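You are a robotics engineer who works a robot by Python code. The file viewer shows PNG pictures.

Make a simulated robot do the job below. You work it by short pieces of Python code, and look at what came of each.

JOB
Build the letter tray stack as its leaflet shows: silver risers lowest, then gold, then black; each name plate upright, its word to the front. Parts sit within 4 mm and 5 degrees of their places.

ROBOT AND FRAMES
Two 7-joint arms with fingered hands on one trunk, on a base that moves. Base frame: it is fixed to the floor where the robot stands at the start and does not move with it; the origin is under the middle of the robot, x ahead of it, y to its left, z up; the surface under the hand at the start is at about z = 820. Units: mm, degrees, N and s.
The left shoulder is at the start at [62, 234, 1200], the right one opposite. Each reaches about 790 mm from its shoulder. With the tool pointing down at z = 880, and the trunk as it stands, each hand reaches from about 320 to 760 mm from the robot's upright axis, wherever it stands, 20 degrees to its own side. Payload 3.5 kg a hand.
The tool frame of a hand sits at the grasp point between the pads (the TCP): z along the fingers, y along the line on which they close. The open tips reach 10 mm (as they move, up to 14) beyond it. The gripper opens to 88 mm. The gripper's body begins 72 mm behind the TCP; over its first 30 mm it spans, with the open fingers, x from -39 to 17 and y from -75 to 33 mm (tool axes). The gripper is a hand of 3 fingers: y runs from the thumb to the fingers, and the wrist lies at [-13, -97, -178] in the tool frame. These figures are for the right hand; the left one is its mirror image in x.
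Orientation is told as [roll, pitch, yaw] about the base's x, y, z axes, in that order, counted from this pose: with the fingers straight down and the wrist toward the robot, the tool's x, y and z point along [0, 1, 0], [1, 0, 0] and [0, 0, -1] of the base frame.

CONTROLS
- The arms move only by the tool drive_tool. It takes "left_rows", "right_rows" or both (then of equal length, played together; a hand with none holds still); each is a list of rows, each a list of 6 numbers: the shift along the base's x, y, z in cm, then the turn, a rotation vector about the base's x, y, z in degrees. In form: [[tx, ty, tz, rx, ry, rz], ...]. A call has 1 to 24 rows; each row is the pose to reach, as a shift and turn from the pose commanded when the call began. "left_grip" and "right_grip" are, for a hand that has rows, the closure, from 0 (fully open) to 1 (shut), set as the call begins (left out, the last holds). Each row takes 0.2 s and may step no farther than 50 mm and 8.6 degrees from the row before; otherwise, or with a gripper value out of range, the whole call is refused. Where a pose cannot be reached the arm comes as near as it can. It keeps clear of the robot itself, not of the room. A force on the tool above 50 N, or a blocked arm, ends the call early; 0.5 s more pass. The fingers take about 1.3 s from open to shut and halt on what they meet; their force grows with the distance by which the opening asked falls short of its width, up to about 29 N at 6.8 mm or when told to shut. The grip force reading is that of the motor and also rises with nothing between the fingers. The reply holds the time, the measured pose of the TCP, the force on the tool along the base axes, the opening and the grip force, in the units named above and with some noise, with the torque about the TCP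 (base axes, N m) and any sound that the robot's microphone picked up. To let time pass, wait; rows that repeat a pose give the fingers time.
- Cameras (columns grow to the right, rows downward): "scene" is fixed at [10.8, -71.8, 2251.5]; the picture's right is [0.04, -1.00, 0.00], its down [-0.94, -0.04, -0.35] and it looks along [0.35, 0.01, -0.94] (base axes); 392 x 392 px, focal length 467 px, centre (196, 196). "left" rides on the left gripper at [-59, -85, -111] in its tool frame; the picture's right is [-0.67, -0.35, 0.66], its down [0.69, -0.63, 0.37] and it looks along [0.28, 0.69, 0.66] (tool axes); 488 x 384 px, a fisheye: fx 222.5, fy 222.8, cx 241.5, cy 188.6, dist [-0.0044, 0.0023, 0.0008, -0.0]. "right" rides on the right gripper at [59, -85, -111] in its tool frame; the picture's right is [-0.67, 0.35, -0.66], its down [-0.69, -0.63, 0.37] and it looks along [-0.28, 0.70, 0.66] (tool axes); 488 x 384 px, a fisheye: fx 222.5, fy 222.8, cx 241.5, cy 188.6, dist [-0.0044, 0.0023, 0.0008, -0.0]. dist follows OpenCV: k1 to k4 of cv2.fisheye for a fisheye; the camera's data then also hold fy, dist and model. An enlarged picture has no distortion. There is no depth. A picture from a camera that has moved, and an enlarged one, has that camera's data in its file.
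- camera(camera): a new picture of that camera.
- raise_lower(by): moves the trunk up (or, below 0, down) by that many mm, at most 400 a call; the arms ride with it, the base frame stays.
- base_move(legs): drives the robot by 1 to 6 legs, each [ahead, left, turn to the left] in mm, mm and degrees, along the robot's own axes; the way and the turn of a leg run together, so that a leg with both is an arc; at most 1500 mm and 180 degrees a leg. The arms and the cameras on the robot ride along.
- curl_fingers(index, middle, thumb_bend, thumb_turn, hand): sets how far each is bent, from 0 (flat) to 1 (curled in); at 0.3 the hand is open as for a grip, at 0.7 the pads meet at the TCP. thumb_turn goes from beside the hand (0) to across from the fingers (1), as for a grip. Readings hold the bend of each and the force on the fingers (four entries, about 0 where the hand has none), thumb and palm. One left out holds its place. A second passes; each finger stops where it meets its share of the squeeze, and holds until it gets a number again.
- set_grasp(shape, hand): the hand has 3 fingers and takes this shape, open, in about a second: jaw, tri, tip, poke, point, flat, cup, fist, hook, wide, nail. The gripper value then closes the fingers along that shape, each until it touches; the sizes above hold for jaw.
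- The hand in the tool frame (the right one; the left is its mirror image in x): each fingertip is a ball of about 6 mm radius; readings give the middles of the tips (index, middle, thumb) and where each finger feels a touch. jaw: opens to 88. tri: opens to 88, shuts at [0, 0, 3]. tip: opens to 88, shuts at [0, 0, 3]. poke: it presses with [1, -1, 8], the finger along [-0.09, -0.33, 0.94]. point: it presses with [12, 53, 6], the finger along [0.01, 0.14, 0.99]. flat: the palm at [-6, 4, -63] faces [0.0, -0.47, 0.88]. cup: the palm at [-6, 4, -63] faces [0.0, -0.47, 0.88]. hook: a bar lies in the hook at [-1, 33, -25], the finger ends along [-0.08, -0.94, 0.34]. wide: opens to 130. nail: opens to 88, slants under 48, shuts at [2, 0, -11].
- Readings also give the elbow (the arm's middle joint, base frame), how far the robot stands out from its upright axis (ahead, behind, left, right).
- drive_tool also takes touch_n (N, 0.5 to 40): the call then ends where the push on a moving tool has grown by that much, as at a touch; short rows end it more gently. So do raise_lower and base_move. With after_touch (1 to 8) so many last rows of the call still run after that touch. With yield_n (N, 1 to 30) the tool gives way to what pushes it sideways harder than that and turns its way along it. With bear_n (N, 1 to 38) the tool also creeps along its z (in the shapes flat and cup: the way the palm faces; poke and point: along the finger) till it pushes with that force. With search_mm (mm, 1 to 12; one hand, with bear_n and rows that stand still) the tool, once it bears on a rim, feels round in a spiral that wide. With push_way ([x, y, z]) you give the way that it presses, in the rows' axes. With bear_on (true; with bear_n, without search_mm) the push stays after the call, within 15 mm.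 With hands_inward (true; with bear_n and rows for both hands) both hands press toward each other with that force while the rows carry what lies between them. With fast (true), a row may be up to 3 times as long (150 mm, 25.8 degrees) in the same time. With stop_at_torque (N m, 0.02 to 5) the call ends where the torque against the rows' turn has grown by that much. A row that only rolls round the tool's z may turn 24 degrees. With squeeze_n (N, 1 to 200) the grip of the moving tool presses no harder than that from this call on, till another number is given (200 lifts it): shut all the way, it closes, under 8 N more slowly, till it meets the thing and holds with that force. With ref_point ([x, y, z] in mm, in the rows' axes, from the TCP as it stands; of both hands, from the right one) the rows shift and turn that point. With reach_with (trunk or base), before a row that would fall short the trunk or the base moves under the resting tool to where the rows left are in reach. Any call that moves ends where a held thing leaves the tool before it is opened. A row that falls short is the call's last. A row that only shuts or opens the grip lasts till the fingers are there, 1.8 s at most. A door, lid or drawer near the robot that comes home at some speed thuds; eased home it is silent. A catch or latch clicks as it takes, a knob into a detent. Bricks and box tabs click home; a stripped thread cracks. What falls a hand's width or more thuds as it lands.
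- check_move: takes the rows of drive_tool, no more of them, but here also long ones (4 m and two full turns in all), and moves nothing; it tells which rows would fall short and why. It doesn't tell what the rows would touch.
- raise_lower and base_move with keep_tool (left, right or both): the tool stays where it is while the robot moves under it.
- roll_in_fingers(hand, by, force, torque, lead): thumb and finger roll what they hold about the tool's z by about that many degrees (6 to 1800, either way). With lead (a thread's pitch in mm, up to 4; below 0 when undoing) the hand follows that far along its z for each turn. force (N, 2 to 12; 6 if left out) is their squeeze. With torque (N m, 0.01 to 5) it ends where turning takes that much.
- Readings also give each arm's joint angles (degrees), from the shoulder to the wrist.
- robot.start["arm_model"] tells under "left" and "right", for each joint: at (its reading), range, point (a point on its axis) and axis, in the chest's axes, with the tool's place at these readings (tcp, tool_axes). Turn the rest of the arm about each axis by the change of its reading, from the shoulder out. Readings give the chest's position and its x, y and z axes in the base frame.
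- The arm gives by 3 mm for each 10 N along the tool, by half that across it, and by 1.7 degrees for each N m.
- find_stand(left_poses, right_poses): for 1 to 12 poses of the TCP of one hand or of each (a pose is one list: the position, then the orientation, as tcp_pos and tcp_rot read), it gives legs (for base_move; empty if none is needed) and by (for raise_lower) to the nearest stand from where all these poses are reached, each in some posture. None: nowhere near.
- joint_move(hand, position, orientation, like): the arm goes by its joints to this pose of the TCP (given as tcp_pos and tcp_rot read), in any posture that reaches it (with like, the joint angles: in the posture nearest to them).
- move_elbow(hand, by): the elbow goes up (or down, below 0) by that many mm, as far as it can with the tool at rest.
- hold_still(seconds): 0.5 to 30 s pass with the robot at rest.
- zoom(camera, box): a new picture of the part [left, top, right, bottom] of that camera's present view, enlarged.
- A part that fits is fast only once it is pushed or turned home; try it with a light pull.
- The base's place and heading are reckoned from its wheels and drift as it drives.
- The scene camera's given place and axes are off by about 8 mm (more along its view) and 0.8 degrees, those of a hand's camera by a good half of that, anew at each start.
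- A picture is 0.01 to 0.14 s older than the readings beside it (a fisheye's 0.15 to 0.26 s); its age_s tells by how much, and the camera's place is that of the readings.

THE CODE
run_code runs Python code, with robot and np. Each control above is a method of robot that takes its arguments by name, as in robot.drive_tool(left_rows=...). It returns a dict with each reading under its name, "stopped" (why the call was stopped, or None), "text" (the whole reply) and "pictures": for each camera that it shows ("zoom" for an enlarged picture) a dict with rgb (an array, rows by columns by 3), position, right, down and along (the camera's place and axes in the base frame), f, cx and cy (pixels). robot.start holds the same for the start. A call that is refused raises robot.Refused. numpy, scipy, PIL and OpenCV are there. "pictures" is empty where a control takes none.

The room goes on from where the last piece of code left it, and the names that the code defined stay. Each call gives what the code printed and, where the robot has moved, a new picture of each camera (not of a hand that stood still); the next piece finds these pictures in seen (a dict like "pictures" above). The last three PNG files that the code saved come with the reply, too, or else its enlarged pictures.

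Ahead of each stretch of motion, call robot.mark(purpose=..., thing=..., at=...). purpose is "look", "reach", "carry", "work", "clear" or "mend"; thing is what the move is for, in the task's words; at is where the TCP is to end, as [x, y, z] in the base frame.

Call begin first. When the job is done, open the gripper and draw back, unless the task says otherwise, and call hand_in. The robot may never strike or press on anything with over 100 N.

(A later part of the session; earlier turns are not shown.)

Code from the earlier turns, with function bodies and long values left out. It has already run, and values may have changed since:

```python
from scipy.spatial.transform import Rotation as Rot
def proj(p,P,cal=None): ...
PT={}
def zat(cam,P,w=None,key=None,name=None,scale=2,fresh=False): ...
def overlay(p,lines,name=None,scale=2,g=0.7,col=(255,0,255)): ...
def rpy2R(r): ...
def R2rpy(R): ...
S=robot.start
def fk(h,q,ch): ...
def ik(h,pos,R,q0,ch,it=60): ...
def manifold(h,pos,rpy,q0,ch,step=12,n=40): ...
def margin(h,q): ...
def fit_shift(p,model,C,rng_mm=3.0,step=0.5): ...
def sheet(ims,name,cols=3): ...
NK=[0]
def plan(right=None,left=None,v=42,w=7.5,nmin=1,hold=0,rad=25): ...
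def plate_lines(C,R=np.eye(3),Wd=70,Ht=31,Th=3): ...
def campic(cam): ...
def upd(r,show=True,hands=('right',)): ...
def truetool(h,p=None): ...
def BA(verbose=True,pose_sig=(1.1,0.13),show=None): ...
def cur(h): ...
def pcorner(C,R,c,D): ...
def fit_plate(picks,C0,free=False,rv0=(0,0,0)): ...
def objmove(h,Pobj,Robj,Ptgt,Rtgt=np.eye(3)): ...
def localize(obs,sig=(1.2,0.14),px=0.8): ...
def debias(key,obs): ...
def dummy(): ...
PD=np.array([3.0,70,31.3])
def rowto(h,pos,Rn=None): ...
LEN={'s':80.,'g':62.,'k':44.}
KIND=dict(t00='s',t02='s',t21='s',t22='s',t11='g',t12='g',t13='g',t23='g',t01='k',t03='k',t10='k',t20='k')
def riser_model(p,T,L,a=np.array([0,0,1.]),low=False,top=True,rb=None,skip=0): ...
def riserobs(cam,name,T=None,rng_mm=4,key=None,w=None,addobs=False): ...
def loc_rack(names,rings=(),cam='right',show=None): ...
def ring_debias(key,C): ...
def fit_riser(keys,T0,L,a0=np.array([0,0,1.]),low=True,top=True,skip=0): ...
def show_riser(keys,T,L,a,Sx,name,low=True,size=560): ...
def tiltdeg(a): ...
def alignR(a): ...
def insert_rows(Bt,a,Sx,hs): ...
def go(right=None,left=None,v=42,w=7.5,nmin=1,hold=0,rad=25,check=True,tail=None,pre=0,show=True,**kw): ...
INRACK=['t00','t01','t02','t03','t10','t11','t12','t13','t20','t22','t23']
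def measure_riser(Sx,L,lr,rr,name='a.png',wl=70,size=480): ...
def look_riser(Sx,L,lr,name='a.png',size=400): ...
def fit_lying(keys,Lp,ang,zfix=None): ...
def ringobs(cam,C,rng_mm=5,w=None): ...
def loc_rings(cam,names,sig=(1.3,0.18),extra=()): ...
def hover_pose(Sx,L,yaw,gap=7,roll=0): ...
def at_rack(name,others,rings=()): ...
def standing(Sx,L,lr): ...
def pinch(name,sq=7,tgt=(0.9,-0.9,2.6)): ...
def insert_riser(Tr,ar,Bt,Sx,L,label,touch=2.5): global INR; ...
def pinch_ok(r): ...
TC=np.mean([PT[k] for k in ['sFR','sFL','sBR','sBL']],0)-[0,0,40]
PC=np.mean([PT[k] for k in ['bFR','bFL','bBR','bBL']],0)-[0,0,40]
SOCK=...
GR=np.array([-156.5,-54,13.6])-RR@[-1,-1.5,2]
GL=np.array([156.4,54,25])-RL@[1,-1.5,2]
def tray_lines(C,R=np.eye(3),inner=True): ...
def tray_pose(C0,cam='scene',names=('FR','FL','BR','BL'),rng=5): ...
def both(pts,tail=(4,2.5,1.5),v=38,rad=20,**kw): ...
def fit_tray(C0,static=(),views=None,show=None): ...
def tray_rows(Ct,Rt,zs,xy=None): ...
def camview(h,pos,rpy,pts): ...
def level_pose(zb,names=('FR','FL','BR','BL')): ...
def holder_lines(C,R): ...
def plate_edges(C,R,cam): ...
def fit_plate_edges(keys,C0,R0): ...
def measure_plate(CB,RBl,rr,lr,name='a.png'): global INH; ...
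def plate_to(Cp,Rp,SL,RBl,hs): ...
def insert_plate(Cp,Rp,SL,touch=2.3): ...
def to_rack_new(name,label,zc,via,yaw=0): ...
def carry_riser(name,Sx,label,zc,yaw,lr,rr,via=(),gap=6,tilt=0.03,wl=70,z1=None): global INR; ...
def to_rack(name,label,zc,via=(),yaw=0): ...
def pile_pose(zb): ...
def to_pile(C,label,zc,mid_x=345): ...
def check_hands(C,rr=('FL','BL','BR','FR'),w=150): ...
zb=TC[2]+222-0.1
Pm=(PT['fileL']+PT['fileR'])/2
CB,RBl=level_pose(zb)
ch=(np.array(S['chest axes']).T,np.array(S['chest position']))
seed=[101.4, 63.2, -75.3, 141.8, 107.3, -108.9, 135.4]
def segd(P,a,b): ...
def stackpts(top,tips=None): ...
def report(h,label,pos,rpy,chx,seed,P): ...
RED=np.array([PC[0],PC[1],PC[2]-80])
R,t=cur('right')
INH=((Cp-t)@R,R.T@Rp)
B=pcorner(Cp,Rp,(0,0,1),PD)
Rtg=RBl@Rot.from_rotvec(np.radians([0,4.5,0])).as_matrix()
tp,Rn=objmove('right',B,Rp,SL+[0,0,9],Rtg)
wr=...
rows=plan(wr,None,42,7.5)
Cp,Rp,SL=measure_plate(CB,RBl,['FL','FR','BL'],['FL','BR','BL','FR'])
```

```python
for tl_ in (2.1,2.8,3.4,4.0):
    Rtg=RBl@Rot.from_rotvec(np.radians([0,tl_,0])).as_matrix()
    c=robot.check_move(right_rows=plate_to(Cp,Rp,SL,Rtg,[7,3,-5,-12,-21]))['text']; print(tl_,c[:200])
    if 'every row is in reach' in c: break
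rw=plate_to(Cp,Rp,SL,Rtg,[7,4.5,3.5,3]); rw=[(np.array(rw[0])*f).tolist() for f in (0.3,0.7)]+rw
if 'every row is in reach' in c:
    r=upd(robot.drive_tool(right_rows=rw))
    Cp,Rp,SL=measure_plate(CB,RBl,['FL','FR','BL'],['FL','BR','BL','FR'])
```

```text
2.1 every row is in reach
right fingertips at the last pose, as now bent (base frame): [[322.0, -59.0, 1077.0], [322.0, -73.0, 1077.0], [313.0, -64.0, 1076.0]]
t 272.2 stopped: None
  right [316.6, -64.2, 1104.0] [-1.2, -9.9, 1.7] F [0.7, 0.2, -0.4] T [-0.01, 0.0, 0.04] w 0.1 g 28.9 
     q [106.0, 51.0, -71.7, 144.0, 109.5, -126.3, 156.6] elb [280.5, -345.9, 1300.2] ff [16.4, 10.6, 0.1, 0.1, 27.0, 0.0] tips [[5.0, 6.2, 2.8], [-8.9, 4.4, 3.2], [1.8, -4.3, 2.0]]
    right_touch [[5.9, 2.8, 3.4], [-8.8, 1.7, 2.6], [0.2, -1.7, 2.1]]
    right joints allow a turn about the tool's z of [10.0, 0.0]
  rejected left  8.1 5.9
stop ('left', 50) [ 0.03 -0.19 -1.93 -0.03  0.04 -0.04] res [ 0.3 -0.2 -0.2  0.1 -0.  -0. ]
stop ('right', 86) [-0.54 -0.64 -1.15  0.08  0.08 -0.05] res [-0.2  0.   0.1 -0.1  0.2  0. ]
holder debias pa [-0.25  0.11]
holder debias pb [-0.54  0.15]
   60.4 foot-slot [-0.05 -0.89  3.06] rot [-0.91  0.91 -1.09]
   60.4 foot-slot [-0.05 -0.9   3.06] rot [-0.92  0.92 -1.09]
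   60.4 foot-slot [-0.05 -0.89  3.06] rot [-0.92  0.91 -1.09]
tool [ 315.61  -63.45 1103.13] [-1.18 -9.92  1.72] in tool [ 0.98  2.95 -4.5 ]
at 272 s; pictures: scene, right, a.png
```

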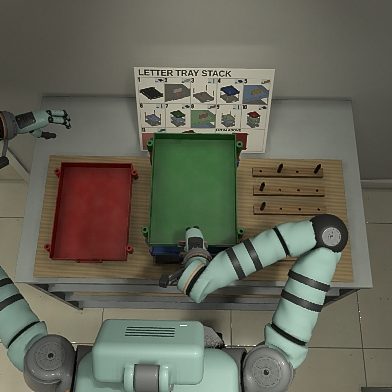

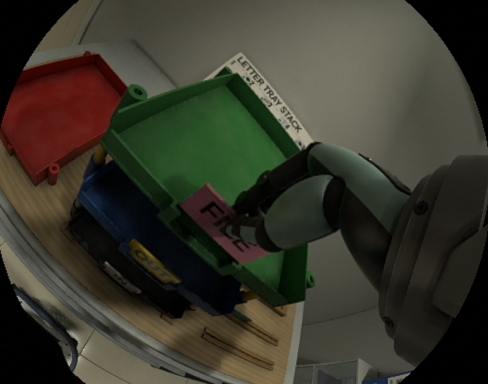

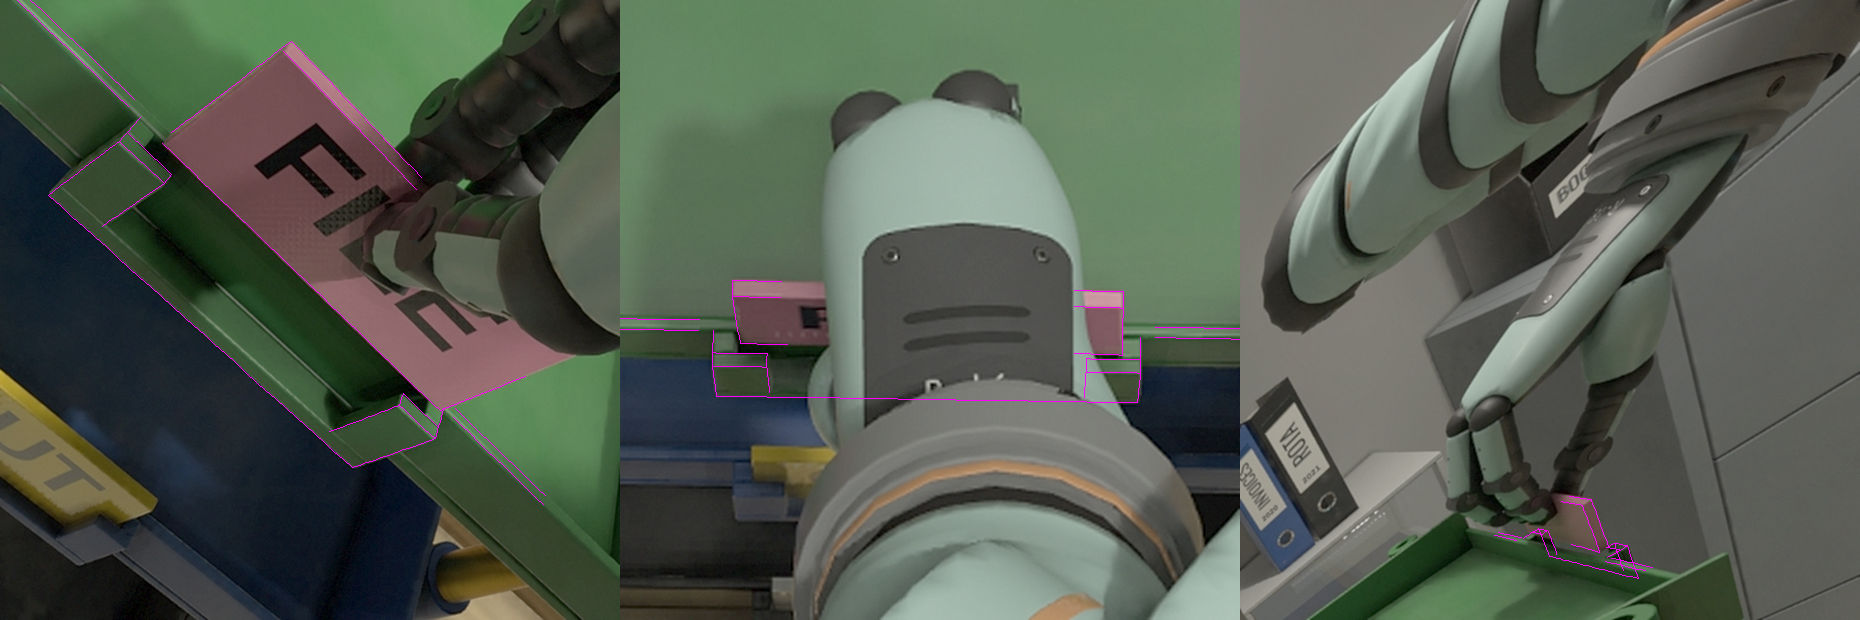

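```python
Rtg=RBl@Rot.from_rotvec(np.radians([0,1.8,0])).as_matrix()
B=pcorner(Cp,Rp,(0,0,1),PD)
rw=[rowto('right',*objmove('right',B,Rp,SL+[dx,0,h],Rtg)) for h,dx in [(2.7,0),(2,0),(1,0),(-0.5,0),(-2.5,0),(-6,-.1),(-11,-.2),(-15,-.3),(-18,-.3),(-20,-.3),(-22,-.3)]]
c=robot.check_move(right_rows=rw)['text']; print(c[:200])
if 'every row is in reach' in c:
    R,t=cur('right')
    r=upd(robot.drive_tool(right_rows=rw,touch_n=2.3)); R2,t2=cur('right'); print('sank',t[2]-t2[2],'of',B[2]-SL[2]+18.4)
    q=zat('right',t2-[0,0,15],w=120,key='p3'); a=overlay(q,[],None,1.3,g=0.55)
    q=zat('scene',SL,w=44,key='p3s'); b=overlay(q,[],None,634/392,g=0.65); sheet([a,b],'a.png')
```

```text
every row is in reach
right fingertips at the last pose, as now bent (base frame): [[322.0, -59.0, 1076.0], [322.0, -73.0, 1076.0], [313.0, -63.0, 1075.0]]
t 273.9 stopped: stopped in row 6 (right hand): the force on the tool changed by as much as was asked; the commanded pose now lies on the row's line, as far along as the tool got
  right [317.3, -64.2, 1100.8] [-0.3, -9.2, 3.0] F [0.5, 0.5, 0.4] T [0.01, -0.04, 0.0] w 0.1 g 29.2 
     q [93.5, 47.8, -59.9, 144.2, 115.5, -140.9, 159.5] elb [292.8, -354.2, 1240.4] ff [17.0, 9.8, 0.0, 0.1, 26.3, 0.0] tips [[5.0, 6.2, 2.8], [-9.3, 3.9, 1.6], [1.8, -4.3, 2.0]]
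    right_touch [[5.5, 1.8, 3.7], [-8.7, 1.0, 1.9], [0.4, -1.3, 2.1]]
    right joints allow a turn about the tool's z of [10.0, 0.0]
    stopped in row 6 (right hand) the force on the tool changed by as much as was asked; the commanded pose now lies on the row's line, as far along as the tool got
sank 3.5169551814021816 of 21.455425678008304
at 274 s; pictures: scene, a.png
```

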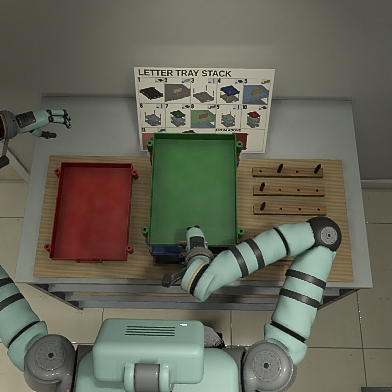

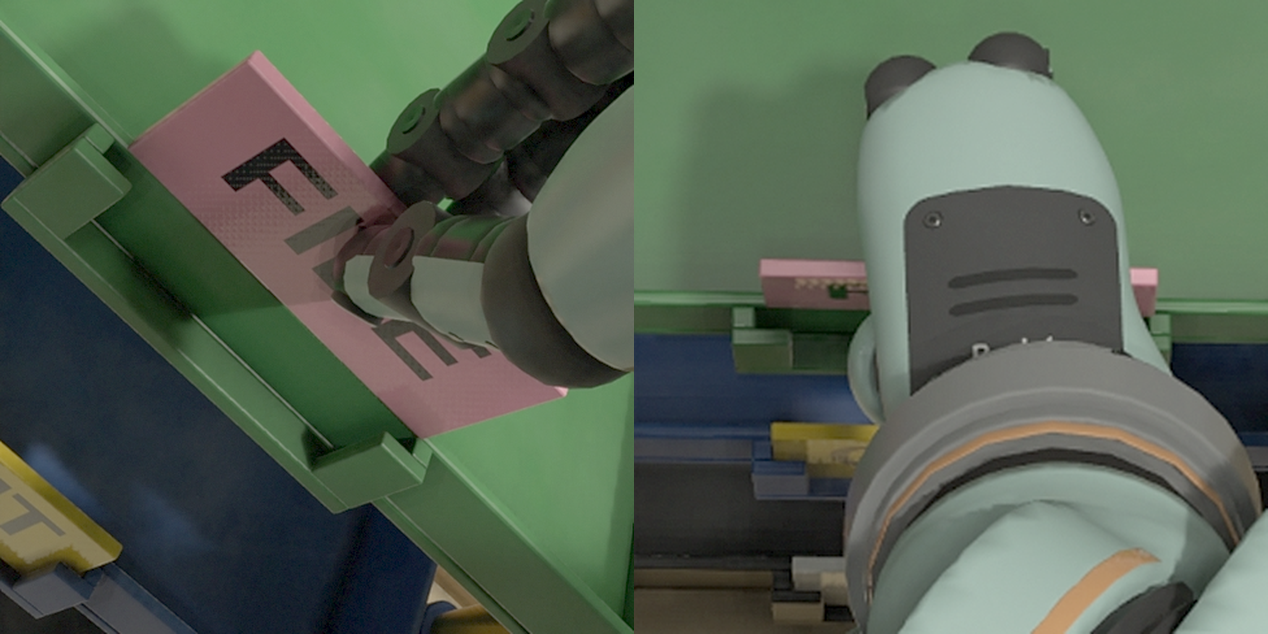

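```python
INH0=INH
INH=(INH[0],INH[1]@Rot.from_rotvec(np.radians([0,-4,0])).as_matrix())
Cp,Rp,SL=measure_plate(CB,RBl,['FL','FR','BL'],['FL','BR','BL','FR'])
print(S['chest position'])
```

```text
rejected left  8.1 5.9
stop ('left', 51) [-0.76  0.56 -1.13 -0.11 -0.01 -0.06] res [ 0.1 -0.4 -0.1  0.  -0.1  0.2]
stop ('right', 87) [-0.63 -1.36 -0.55  0.08 -0.04  0.01] res [-0. -0. -0. -0.  0.  0.]
holder debias pa [-0.23  0.2 ]
holder debias pb [-0.58  0.63]
   59.8 foot-slot [ 3.29 -1.28  0.17] rot [ 0.03 -4.5  -0.35]
   59.8 foot-slot [ 3.3  -1.28  0.16] rot [ 0.05 -4.51 -0.35]
   59.8 foot-slot [ 3.31 -1.26  0.14] rot [ 0.11 -4.52 -0.35]
tool [ 317.14  -64.51 1100.08] [-0.3  -9.19  2.98] in tool [ 1.23  1.8  -4.77]
[-40.4, 0.2, 1185.1]
at 274 s; pictures: a.png
```

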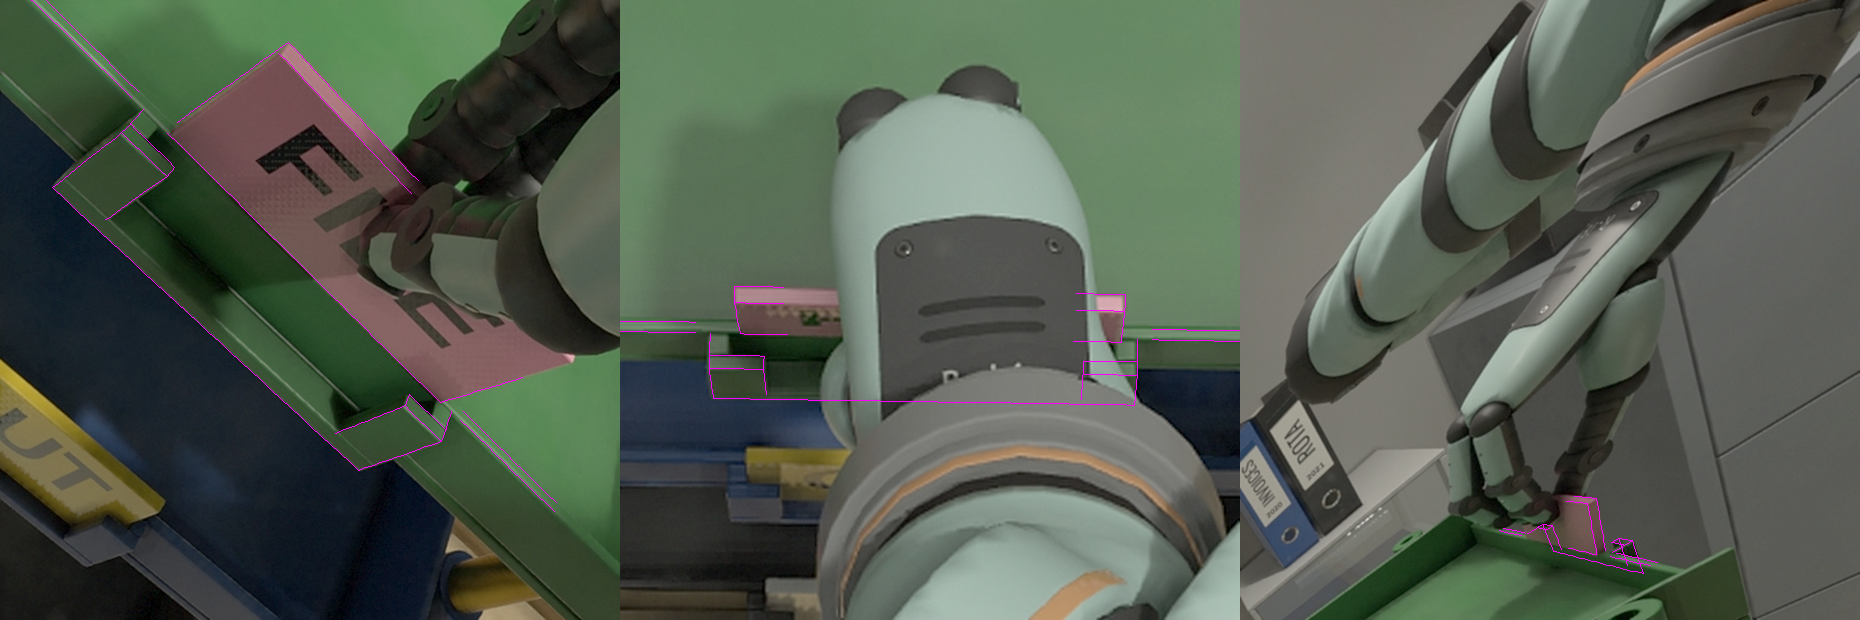

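```python
robot.mark(purpose='mend',thing='pink FILE name plate',at=[316.,-63.,1103.])
Rtg=RBl@Rot.from_rotvec(np.radians([0,0.5,0])).as_matrix()
rw=plate_to(Cp,Rp,SL+[0.7,0,0],Rtg,[3.2,3,3]); 
a=np.array(rw[0]); rw=[[0,0,0.2,0,0,0],list(a*[.5,.5,1,.5,.5,.5])]+rw
c=robot.check_move(right_rows=rw)['text']; print(c[:200],rw)
r=upd(robot.drive_tool(right_rows=rw))
Cp,Rp,SL=measure_plate(CB,RBl,['FL','FR','BL'],['FL','BR','BL','FR'])
```

```text
every row is in reach
right fingertips at the last pose, as now bent (base frame): [[321.0, -58.0, 1100.0], [321.0, -72.0, 1101.0], [313.0, -62.0, 1101.0]] [[0, 0, 0.2, 0, 0, 0], [np.float64(-0.0141), np.float64(0.064), np.float64(0.3226), np.float64(-0.01485), np.float64(2.50125), np.float64(0.1754)], [-0.0282, 0.128, 0.3226, -0.0297, 5.0025, 0.3508], [-0.0282, 0.128, 0.3026, -0.0297, 5.0025, 0.3508], [-0.0282, 0.128, 0.3026, -0.0297, 5.0025, 0.3508]]
t 275.3 stopped: None
  right [317.0, -64.5, 1102.6] [-0.1, -4.4, 3.3] F [0.7, 0.3, -0.8] T [-0.01, -0.03, 0.0] w 0.1 g 29.0 
     q [93.3, 48.8, -59.2, 141.0, 115.4, -134.4, 152.4] elb [291.1, -358.4, 1246.8] ff [16.5, 9.8, 0.0, 0.1, 26.5, 0.0] tips [[5.0, 6.2, 2.8], [-9.3, 3.9, 1.6], [1.8, -4.3, 2.0]]
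    right_touch [[5.4, 2.3, 2.5], [-9.3, 0.8, 1.8], [0.3, -0.6, 2.2]]
    right joints allow a turn about the tool's z of [80.0, -140.0]
  rejected left  8.2 6.0
stop ('left', 52) [-0.82  0.59 -0.39 -0.1   0.01 -0.03] res [-0.1 -0.4  0.1 -0.  -0.1  0.2]
stop ('right', 88) [ 0.35 -1.27 -1.02 -0.02  0.    0.03] res [-0.  -0.1  0.   0.  -0.   0.1]
holder debias pa [-0.33  0.16]
holder debias pb [-0.49  0.11]
   55.7 foot-slot [0.99 0.5  1.66] rot [-0.95  0.34  0.03]
   55.7 foot-slot [0.99 0.5  1.66] rot [-0.95  0.35  0.03]
   55.7 foot-slot [1.   0.5  1.65] rot [-0.95  0.35  0.03]
tool [ 317.1   -62.14 1102.  ] [-0.04 -4.29  3.33] in tool [ 1.16  1.76 -4.53]
at 275 s; pictures: scene, right, a.png
```

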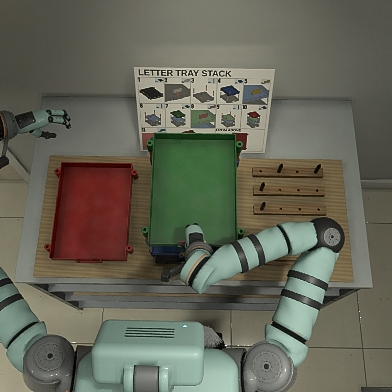

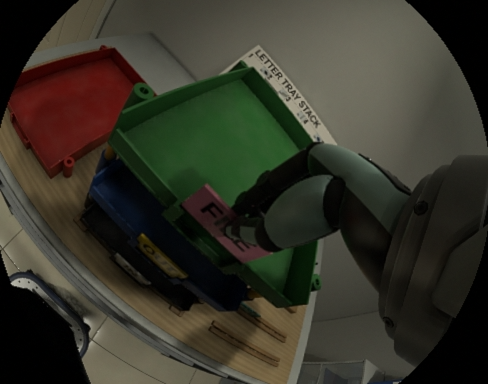

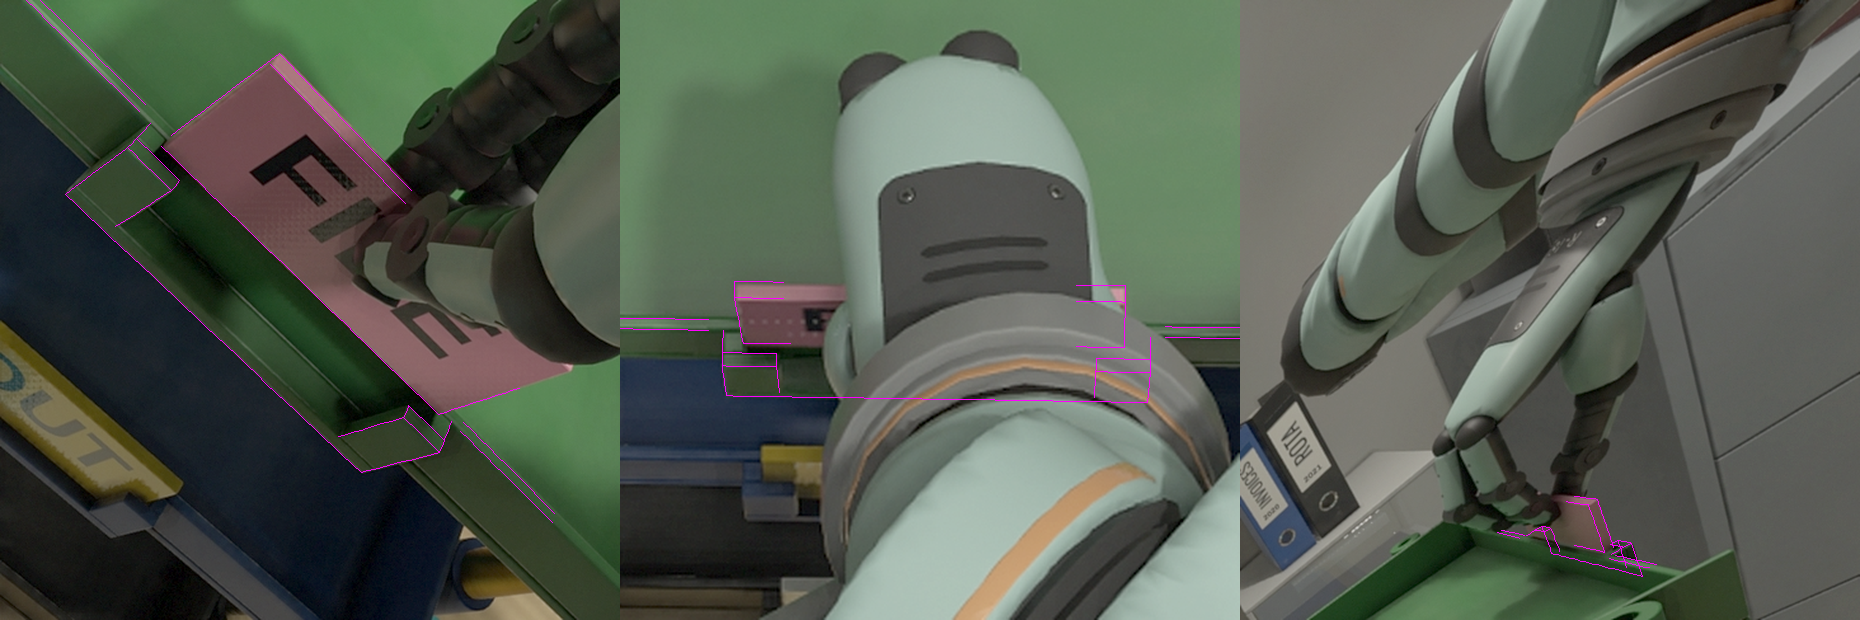

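```python
robot.mark(purpose='carry',thing='pink FILE name plate',at=[316.,-62.5,1082.])
insert_plate(Cp,Rp,SL+[0.1,0,0])
```

```text
t 277.1 stopped: stopped in row 7 (right hand): the force on the tool changed by as much as was asked; the commanded pose now lies on the row's line, as far along as the tool got
  right [314.9, -62.8, 1096.3] [0.0, -4.3, 3.5] F [0.0, 0.1, -0.6] T [0.01, 0.0, 0.03] w 0.1 g 29.0 
     q [92.7, 48.8, -59.9, 141.5, 114.1, -134.0, 152.5] elb [286.9, -358.0, 1242.4] ff [17.7, 9.7, 0.0, 0.0, 27.4, 0.0] tips [[3.5, 4.2, 2.7], [-11.4, 4.1, 2.6], [-0.8, -5.0, 1.5]]
    right_touch [[5.6, 2.2, 3.2], [-10.7, 0.1, 1.2], [-0.4, -1.5, 1.6]]
    right joints allow a turn about the tool's z of [80.0, -140.0]
    stopped in row 7 (right hand) the force on the tool changed by as much as was asked; the commanded pose now lies on the row's line, as far along as the tool got
sank 6.360995536021164 of 20.058793683261364
at 277 s; pictures: scene, right, a.png
```

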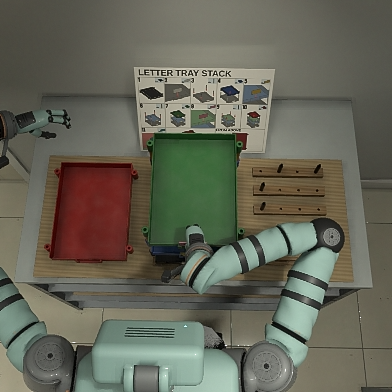

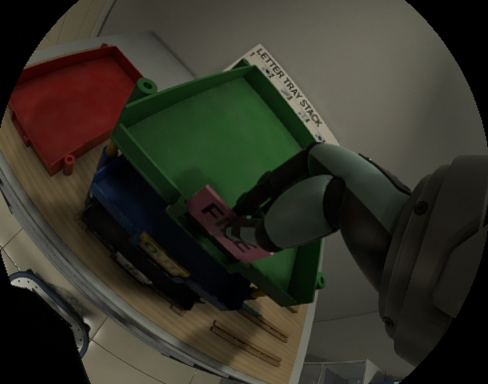

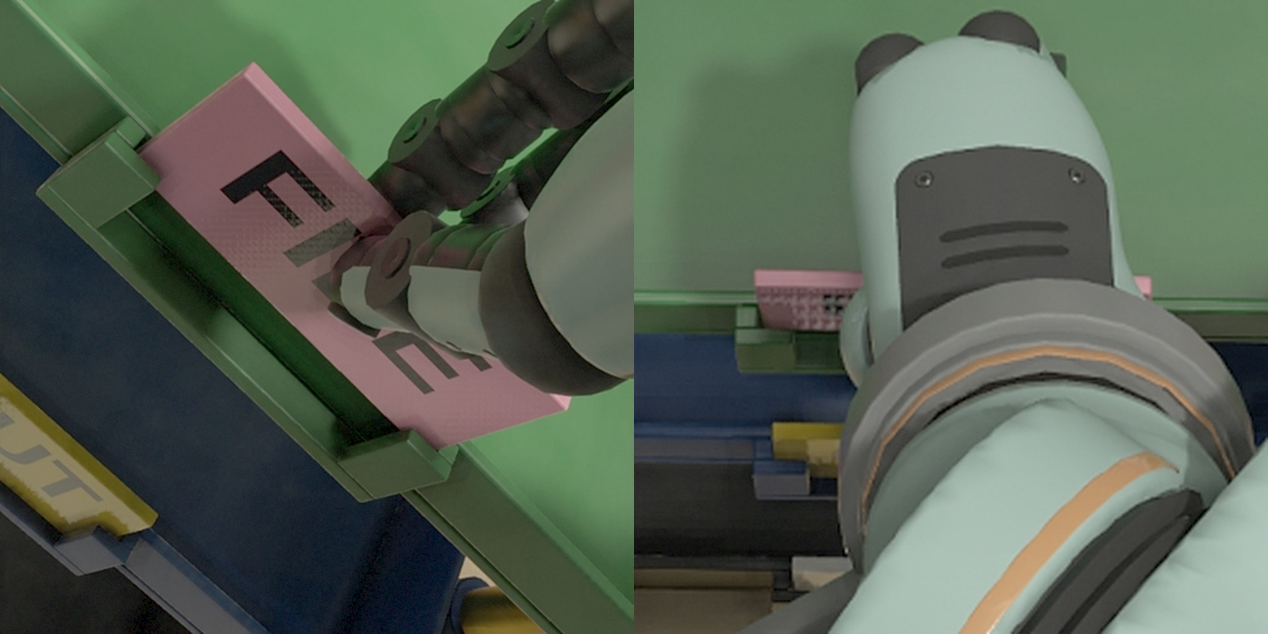

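```python
Cp,Rp,SL=measure_plate(CB,RBl,['FL','FR','BL'],['FL','BR','BL','FR'])
```

```text
rejected left  8.2 6.0
stop ('left', 52) [-1.05  0.77 -0.79 -0.05  0.02 -0.  ] res [ 0.  -0.3  0.1 -0.1 -0.2  0.2]
stop ('right', 89) [-0.89 -0.7  -1.35 -0.06  0.11 -0.01] res [-0.3 -0.   0.1 -0.2  0.4  0.2]
holder debias pa [-0.21  0.24]
holder debias pb [-0.13  1.04]
   54.7 foot-slot [-0.06 -0.4  -3.71] rot [-1.18 -0.34 -0.67]
   54.7 foot-slot [-0.06 -0.4  -3.71] rot [-1.17 -0.33 -0.66]
   54.7 foot-slot [-0.06 -0.4  -3.71] rot [-1.17 -0.34 -0.67]
tool [ 316.33  -62.38 1096.29] [-0.   -4.3   3.34] in tool [ 0.67  1.1  -4.92]
at 277 s; pictures: a.png
```

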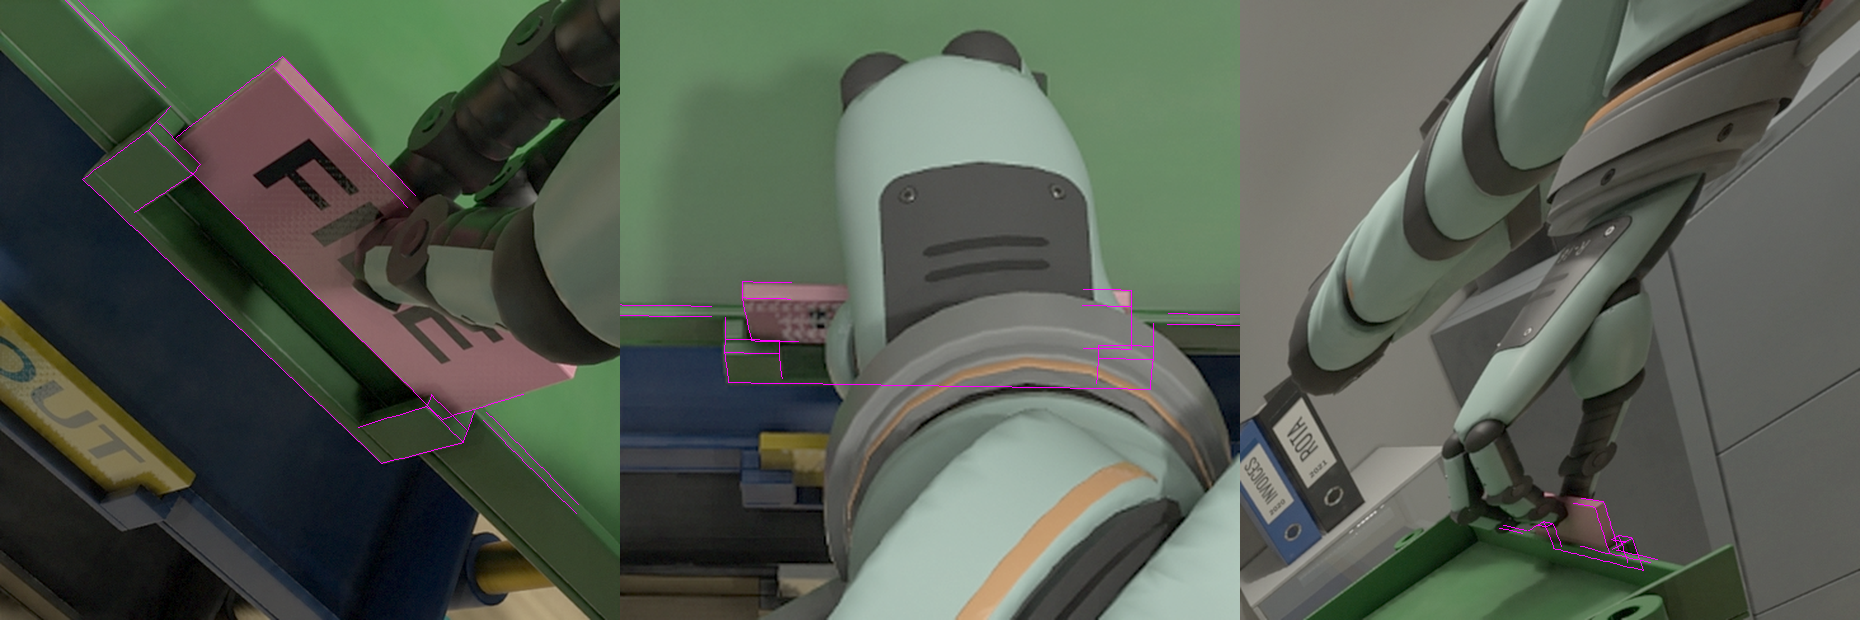

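```python
B=pcorner(Cp,Rp,(0,0,1),PD); R,t=cur('right')
full=np.array(rowto('right',*objmove('right',B,Rp,SL+[0,0,B[2]-SL[2]],RBl)))*0.7; full[2]=0
rw=[list(full*f+[0,0,-d/10,0,0,0]) for f,d in [(0.5,1.5),(1,4),(1,8),(1,11.5),(1,14),(1,16),(1,18),(1,19)]]
r=upd(robot.drive_tool(right_rows=rw,touch_n=3)); R2,t2=cur('right'); print('sank',t[2]-t2[2],'of',B[2]-SL[2]+18.4)
q=zat('right',t2-[0,0,15],w=120,key='p3'); a=overlay(q,[],None,1.3,g=0.55)
q=zat('scene',SL,w=44,key='p3s'); b=overlay(q,[],None,634/392,g=0.65); sheet([a,b],'a.png')
```

```text
t 279.0 stopped: stopped in row 7 (right hand): the force on the tool changed by as much as was asked; the commanded pose now lies on the row's line, as far along as the tool got
  right [317.0, -64.0, 1082.4] [0.7, -4.4, 3.5] F [-1.4, 0.1, 0.6] T [0.0, 0.01, 0.02] w 0.1 g 28.7 
     q [89.9, 48.5, -60.8, 142.4, 110.3, -133.3, 152.2] elb [292.1, -359.3, 1232.2] ff [18.1, 10.1, 0.0, 0.0, 28.5, 0.1] tips [[3.5, 4.2, 2.7], [-11.4, 4.1, 2.6], [-0.8, -5.0, 1.5]]
    right_touch [[5.7, 2.1, 3.4], [-12.0, 0.7, 2.0], [-0.3, -1.3, 2.2]]
    right joints allow a turn about the tool's z of [20.0, -150.0]
    stopped in row 7 (right hand) the force on the tool changed by as much as was asked; the commanded pose now lies on the row's line, as far along as the tool got
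sank 14.642696771792998 of 14.691758239347244
at 279 s; pictures: scene, right, a.png
```

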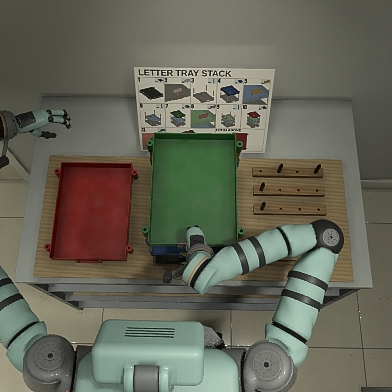

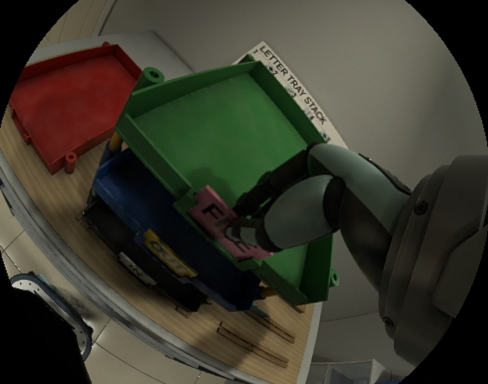

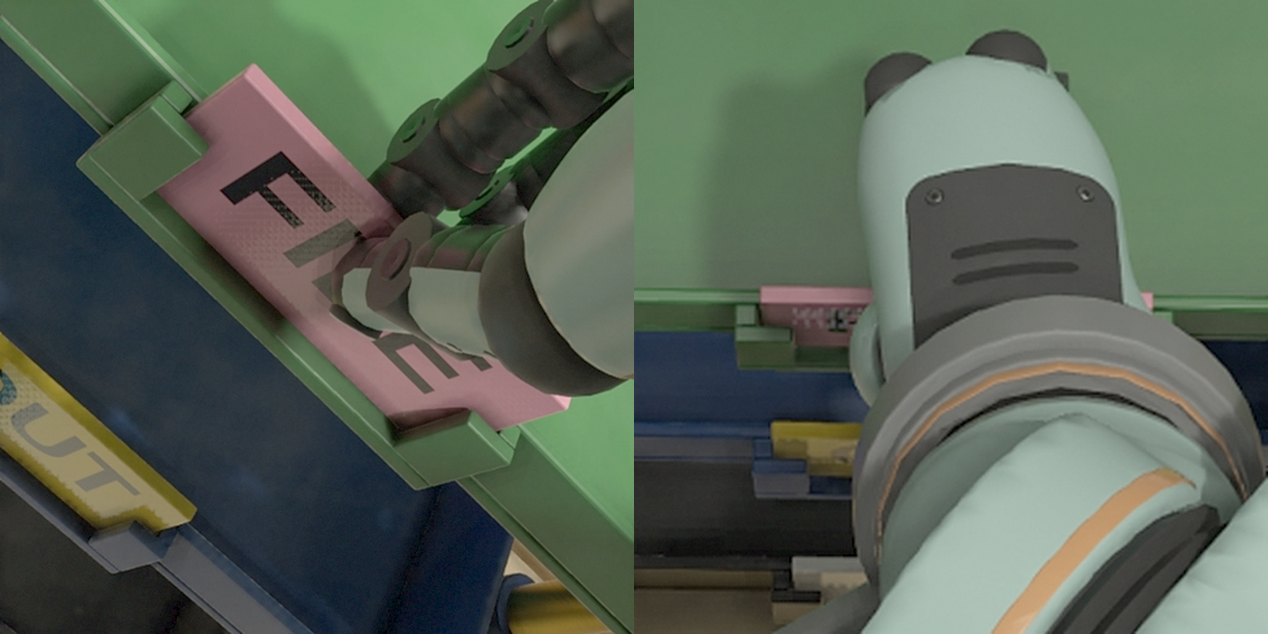

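```python
print(LEN,[KIND[n] for n in INRACK])
to_rack_new('t20','black riser 1',0,[([352,-120,1138],[0,0,5],40),([445,-280,1128],[0,0,12],50)],yaw=18)
CB,RBl=level_pose(zb); S3={n:CB+RBl@SOCK[n] for n in SOCK}
a=at_rack('t20',['t10','t01','t03'])
q=zat('scene',SL,w=44,key='p3s'); b=overlay(q,[],None,a.size[0]/392,g=0.65)
sheet([a,b],'a.png')
```

```text
{'s': 80.0, 'g': 62.0, 'k': 44.0} ['k', 'k', 'k', 'k']
None [28.3, 37.6, -9.2, 98.9, 66.5, -89.4, 30.5] [143.9, -404.1, 976.7] 32.1
level ['FR', 'FL', 'BR', 'BL'] [-1.08  0.23] yaw -0.0 res [[0.0, 0.2], [0.0, -0.1], [0.1, -0.1], [-0.1, 0.0]]
stop ('right', 92) [ 3.47 -0.83 -1.31 -0.03 -0.07 -0.1 ] res [  0.5   0.4   0.6  -0.  -23.8  -7.9   0.6   2.6]
true tool [ 496.18 -279.59  886.39] [-0.24  0.14 17.85]
riser in tool [1.75 2.89 2.18]
at 287 s; pictures: scene, right, a.png
```

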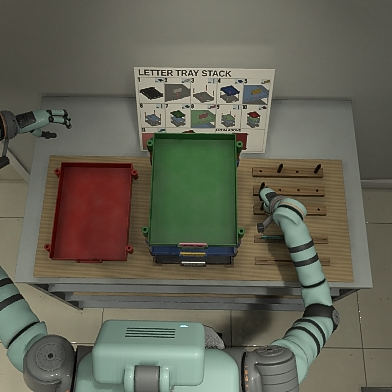

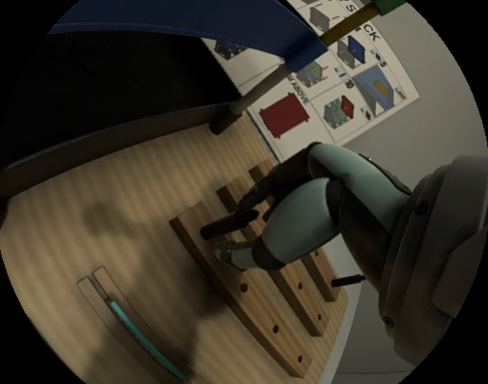

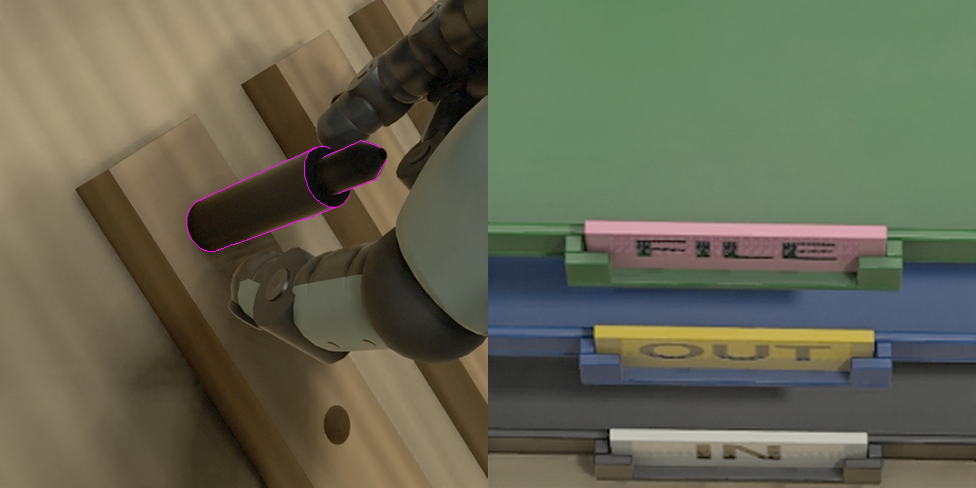

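```python
a=at_rack('t20',['t03'])
q=zat('right',PT['rackFL'],w=130,key='g5'); b=overlay(q,[[PT['rackFL']],[PT['rackBL']]],None,1.0,g=0.6)
Pt=(PT['tealL']+PT['tealR'])/2
q=zat('right',Pt,w=130,key='g6'); c=overlay(q,plate_lines(Pt),None,1.0,g=0.6)
sheet([a,b,c],'a.png')
```

```text
stop ('right', 92) [ 2.69 -0.65 -0.58 -0.06  0.21  0.05] res [ 0.1 -0.1  0.1  0.2]
true tool [ 496.57 -279.8   885.74] [-0.32 -0.08 17.62]
riser in tool [2.07 2.57 1.54]
at 287 s; pictures: a.png
```

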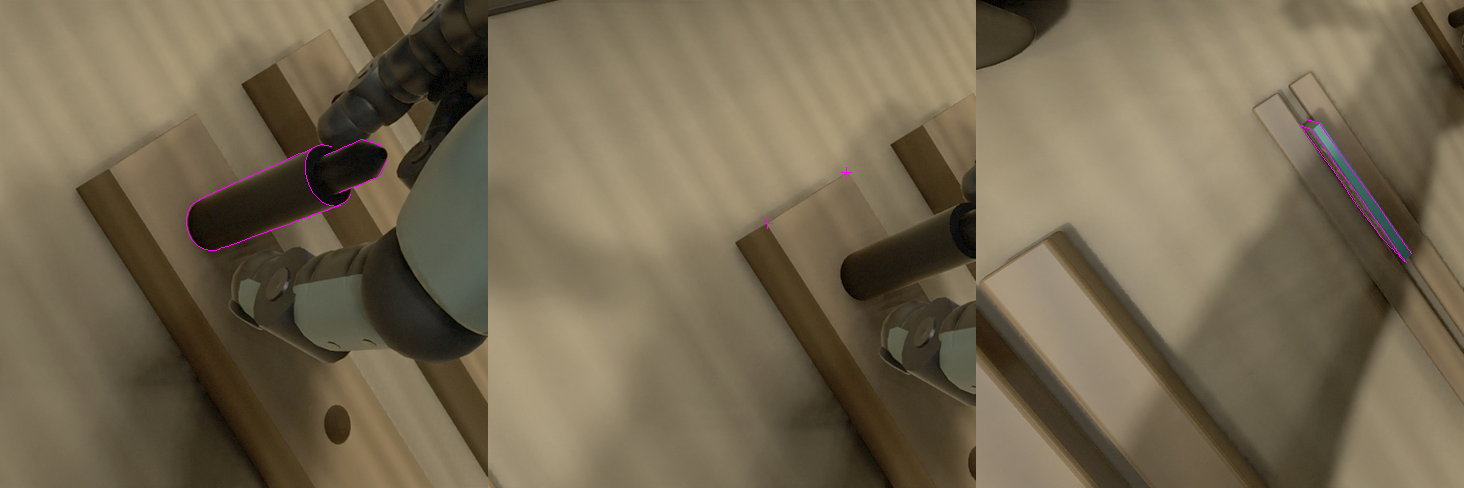

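```python
def plateobs(cam='right'):
    Pt=(PT['tealL']+PT['tealR'])/2; NK[0]+=1; key=f'z{NK[0]}'
    q=zat(cam,Pt,w=130,key=key,scale=1); Cn,x=fit_shift(q,lambda C:plate_lines(C)[:4],Pt,4)
    return (key,Pt,proj(q,Cn))
def at_rack2(name,others,plate=True):
    ob=[riserobs('right',n)[0] for n in [name]+others]+([plateobs()] if plate else [])
    localize(ob,sig=(1.5,0.18)); R,t=cur('right'); T=PT[name]; L=LEN[KIND[name]]; print('tool',t,R2rpy(R),'riser in tool',(T-[0,0,23]-t)@R)
    q=zat('right',t-[0,0,20],w=130,key='g4'); return overlay(q,riser_model(q,T,L),None,1.0,g=0.6)
a=at_rack2('t20',['t03'])
r=pinch('t20',tgt=(0.7,-1.2,2.6))
R,t=cur('right'); q=zat('right',t-[0,0,20],w=130,key='g4'); b=overlay(q,[],None,1.0,g=0.5)
sheet([a,b],'a.png')
```

```text
stop ('right', 92) [ 4.44 -0.97 -3.1  -0.02 -0.3  -0.01] res [-0.3 -0.9 -0.3  0.5  6.7  4.1]
tool [ 495.06 -279.52  887.84] [-0.03  0.26 17.87] riser in tool [1.34 3.95 3.63]
pinch shift [ 4.7   2.18 -2.05] ff [6.2, 0.0, 0.0, 0.0, 6.3, 0.0] tips [[0.4, 7.8, 3.2], [-7.2, -3.2, -42.5], [-0.2, -12.3, 2.3]] touch [[1.5, 4.8, 2.6], None, [0.3, -7.9, 2.3]] F [0.1, 0.4, -0.1] w 9.8
at 289 s; pictures: scene, right, a.png
```

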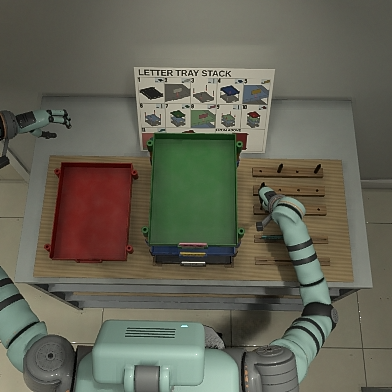

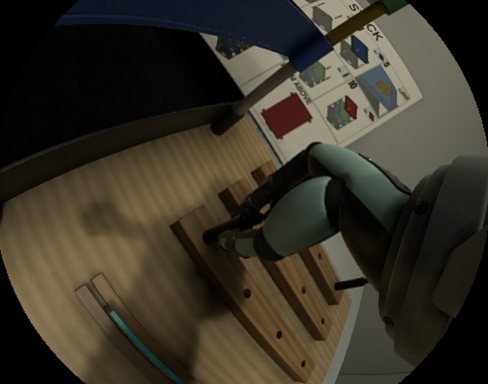

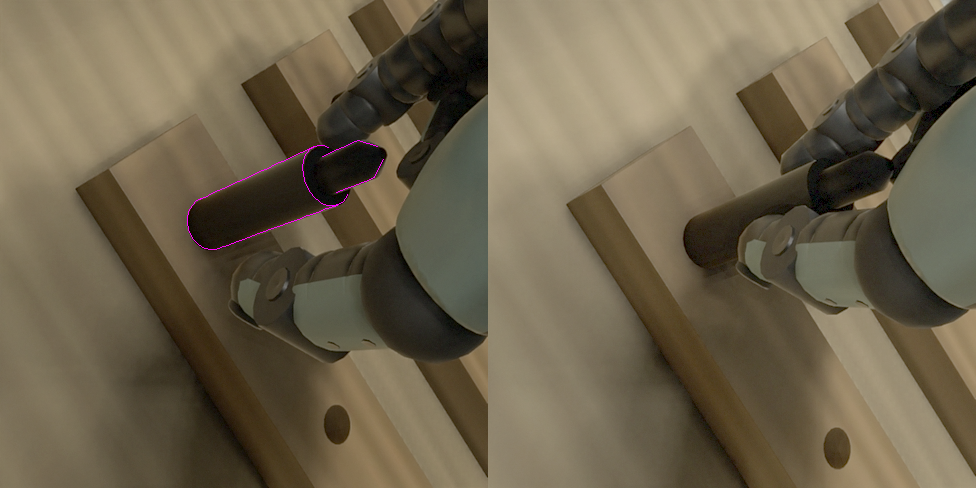

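```python
pinch_ok(r)
a=at_rack2('t20',['t03'],plate=False)
Sx=S3['BL']; LR=[S3['BL'],S3['FL'],S3['BR'],S3['FR']]
Tr,ar,Bt=carry_riser('t20',Sx,'black riser 1',1180,25,LR,[Sx],z1=1178,wl=70)
```

```text
stop ('right', 93) [-0.89 -1.6  -1.34 -0.09  0.07  0.11] res [-0.1 -0.2  0.1  0.2]
tool [ 500.3  -275.66  881.66] [-0.28  0.15 17.59] riser in tool [-0.76 -2.24 -2.53]
None ff [6.3, 0.0, 0.1, 0.0, 6.2, 0.0] [[1.5, 8.4, 4.1], [-7.0, -2.2, -49.3], [1.1, -12.3, 1.4]] [[1.4, 5.2, 2.9], None, [1.2, -8.6, 2.6]] [96.1, 9.9, -31.7, 45.7, 73.1, -95.2, 46.9] [314.1, -167.4, 1214.6]
  rejected left  7.9 6.7
stop ('left', 55) [-1.09  0.99 -2.57 -0.06  0.05 -0.07] res [-0.1  0.4  0.2 -0.6 -0.  -0.1]
stop ('right', 94) [-0.08 -0.83  0.19  0.05 -0.    0.01] res [-0. -0.]
debias [-0.17 -0.14] [-0.09  0.2 ]
   27.96 [ 1.77  0.48 10.4 ] [0.26 0.3 ]
   27.96 [ 1.78  0.47 10.38] [0.26 0.31]
   27.96 [ 1.77  0.47 10.4 ] [0.26 0.32]
tool [ 604.39   62.75 1151.39] [-0.04 -1.98 25.54] tilt [0.26 0.3 ] tip-socket [ 1.77  0.48 10.4 ] in tool [  0.37   0.55 -26.4 ] [0.12 2.34]
at 294 s; pictures: scene, right, a.png
```

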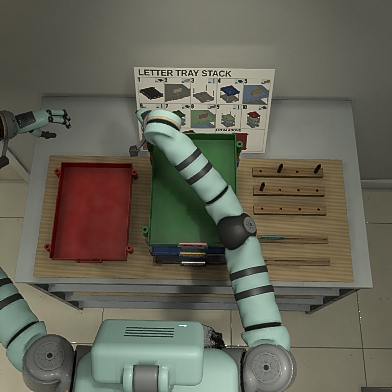

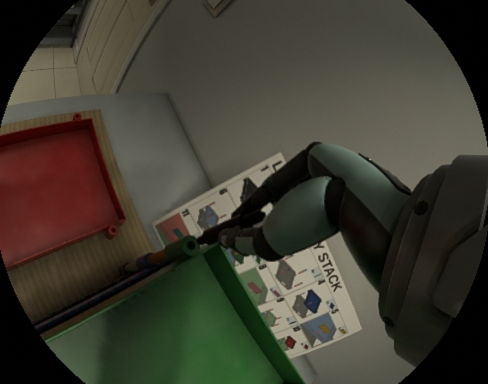

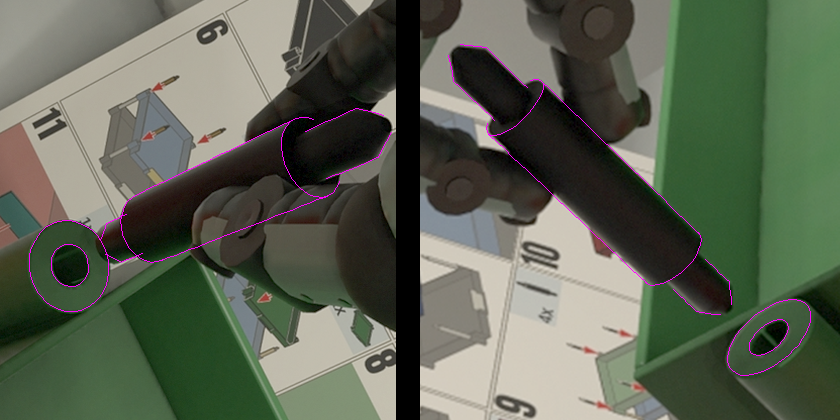

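```python
e=insert_riser(Tr,ar,Bt,Sx,44,'black riser 1'); print(e)
look_riser(Sx,44,[S3['FL'],S3['BR'],S3['FR']])
```

```text
stopped in row 11 (right hand): the force on the tool changed by as much as was asked; the commanded pose now lies on the row's line, as far along as the tool got 
 tcp [601.4, 60.5, 1125.6] [ 601.89   60.5  1124.06] [ 0.05 -1.92 25.49] home z 1125.0 F [-0.4, 1.0, 1.8] [[1.5, 8.4, 4.1], [-7.0, -2.2, -49.3], [1.1, -12.3, 1.4]] [7.1, 0.1, 0.1, 0.0, 6.6, 0.1]
-0.15955578779926327
  rejected left  8.4 6.7
stop ('left', 56) [-0.22  0.15 -2.3  -0.09  0.   -0.06] res [ 0.4 -0.3 -0.2  0.2]
at 297 s; pictures: scene, right, a.png
```

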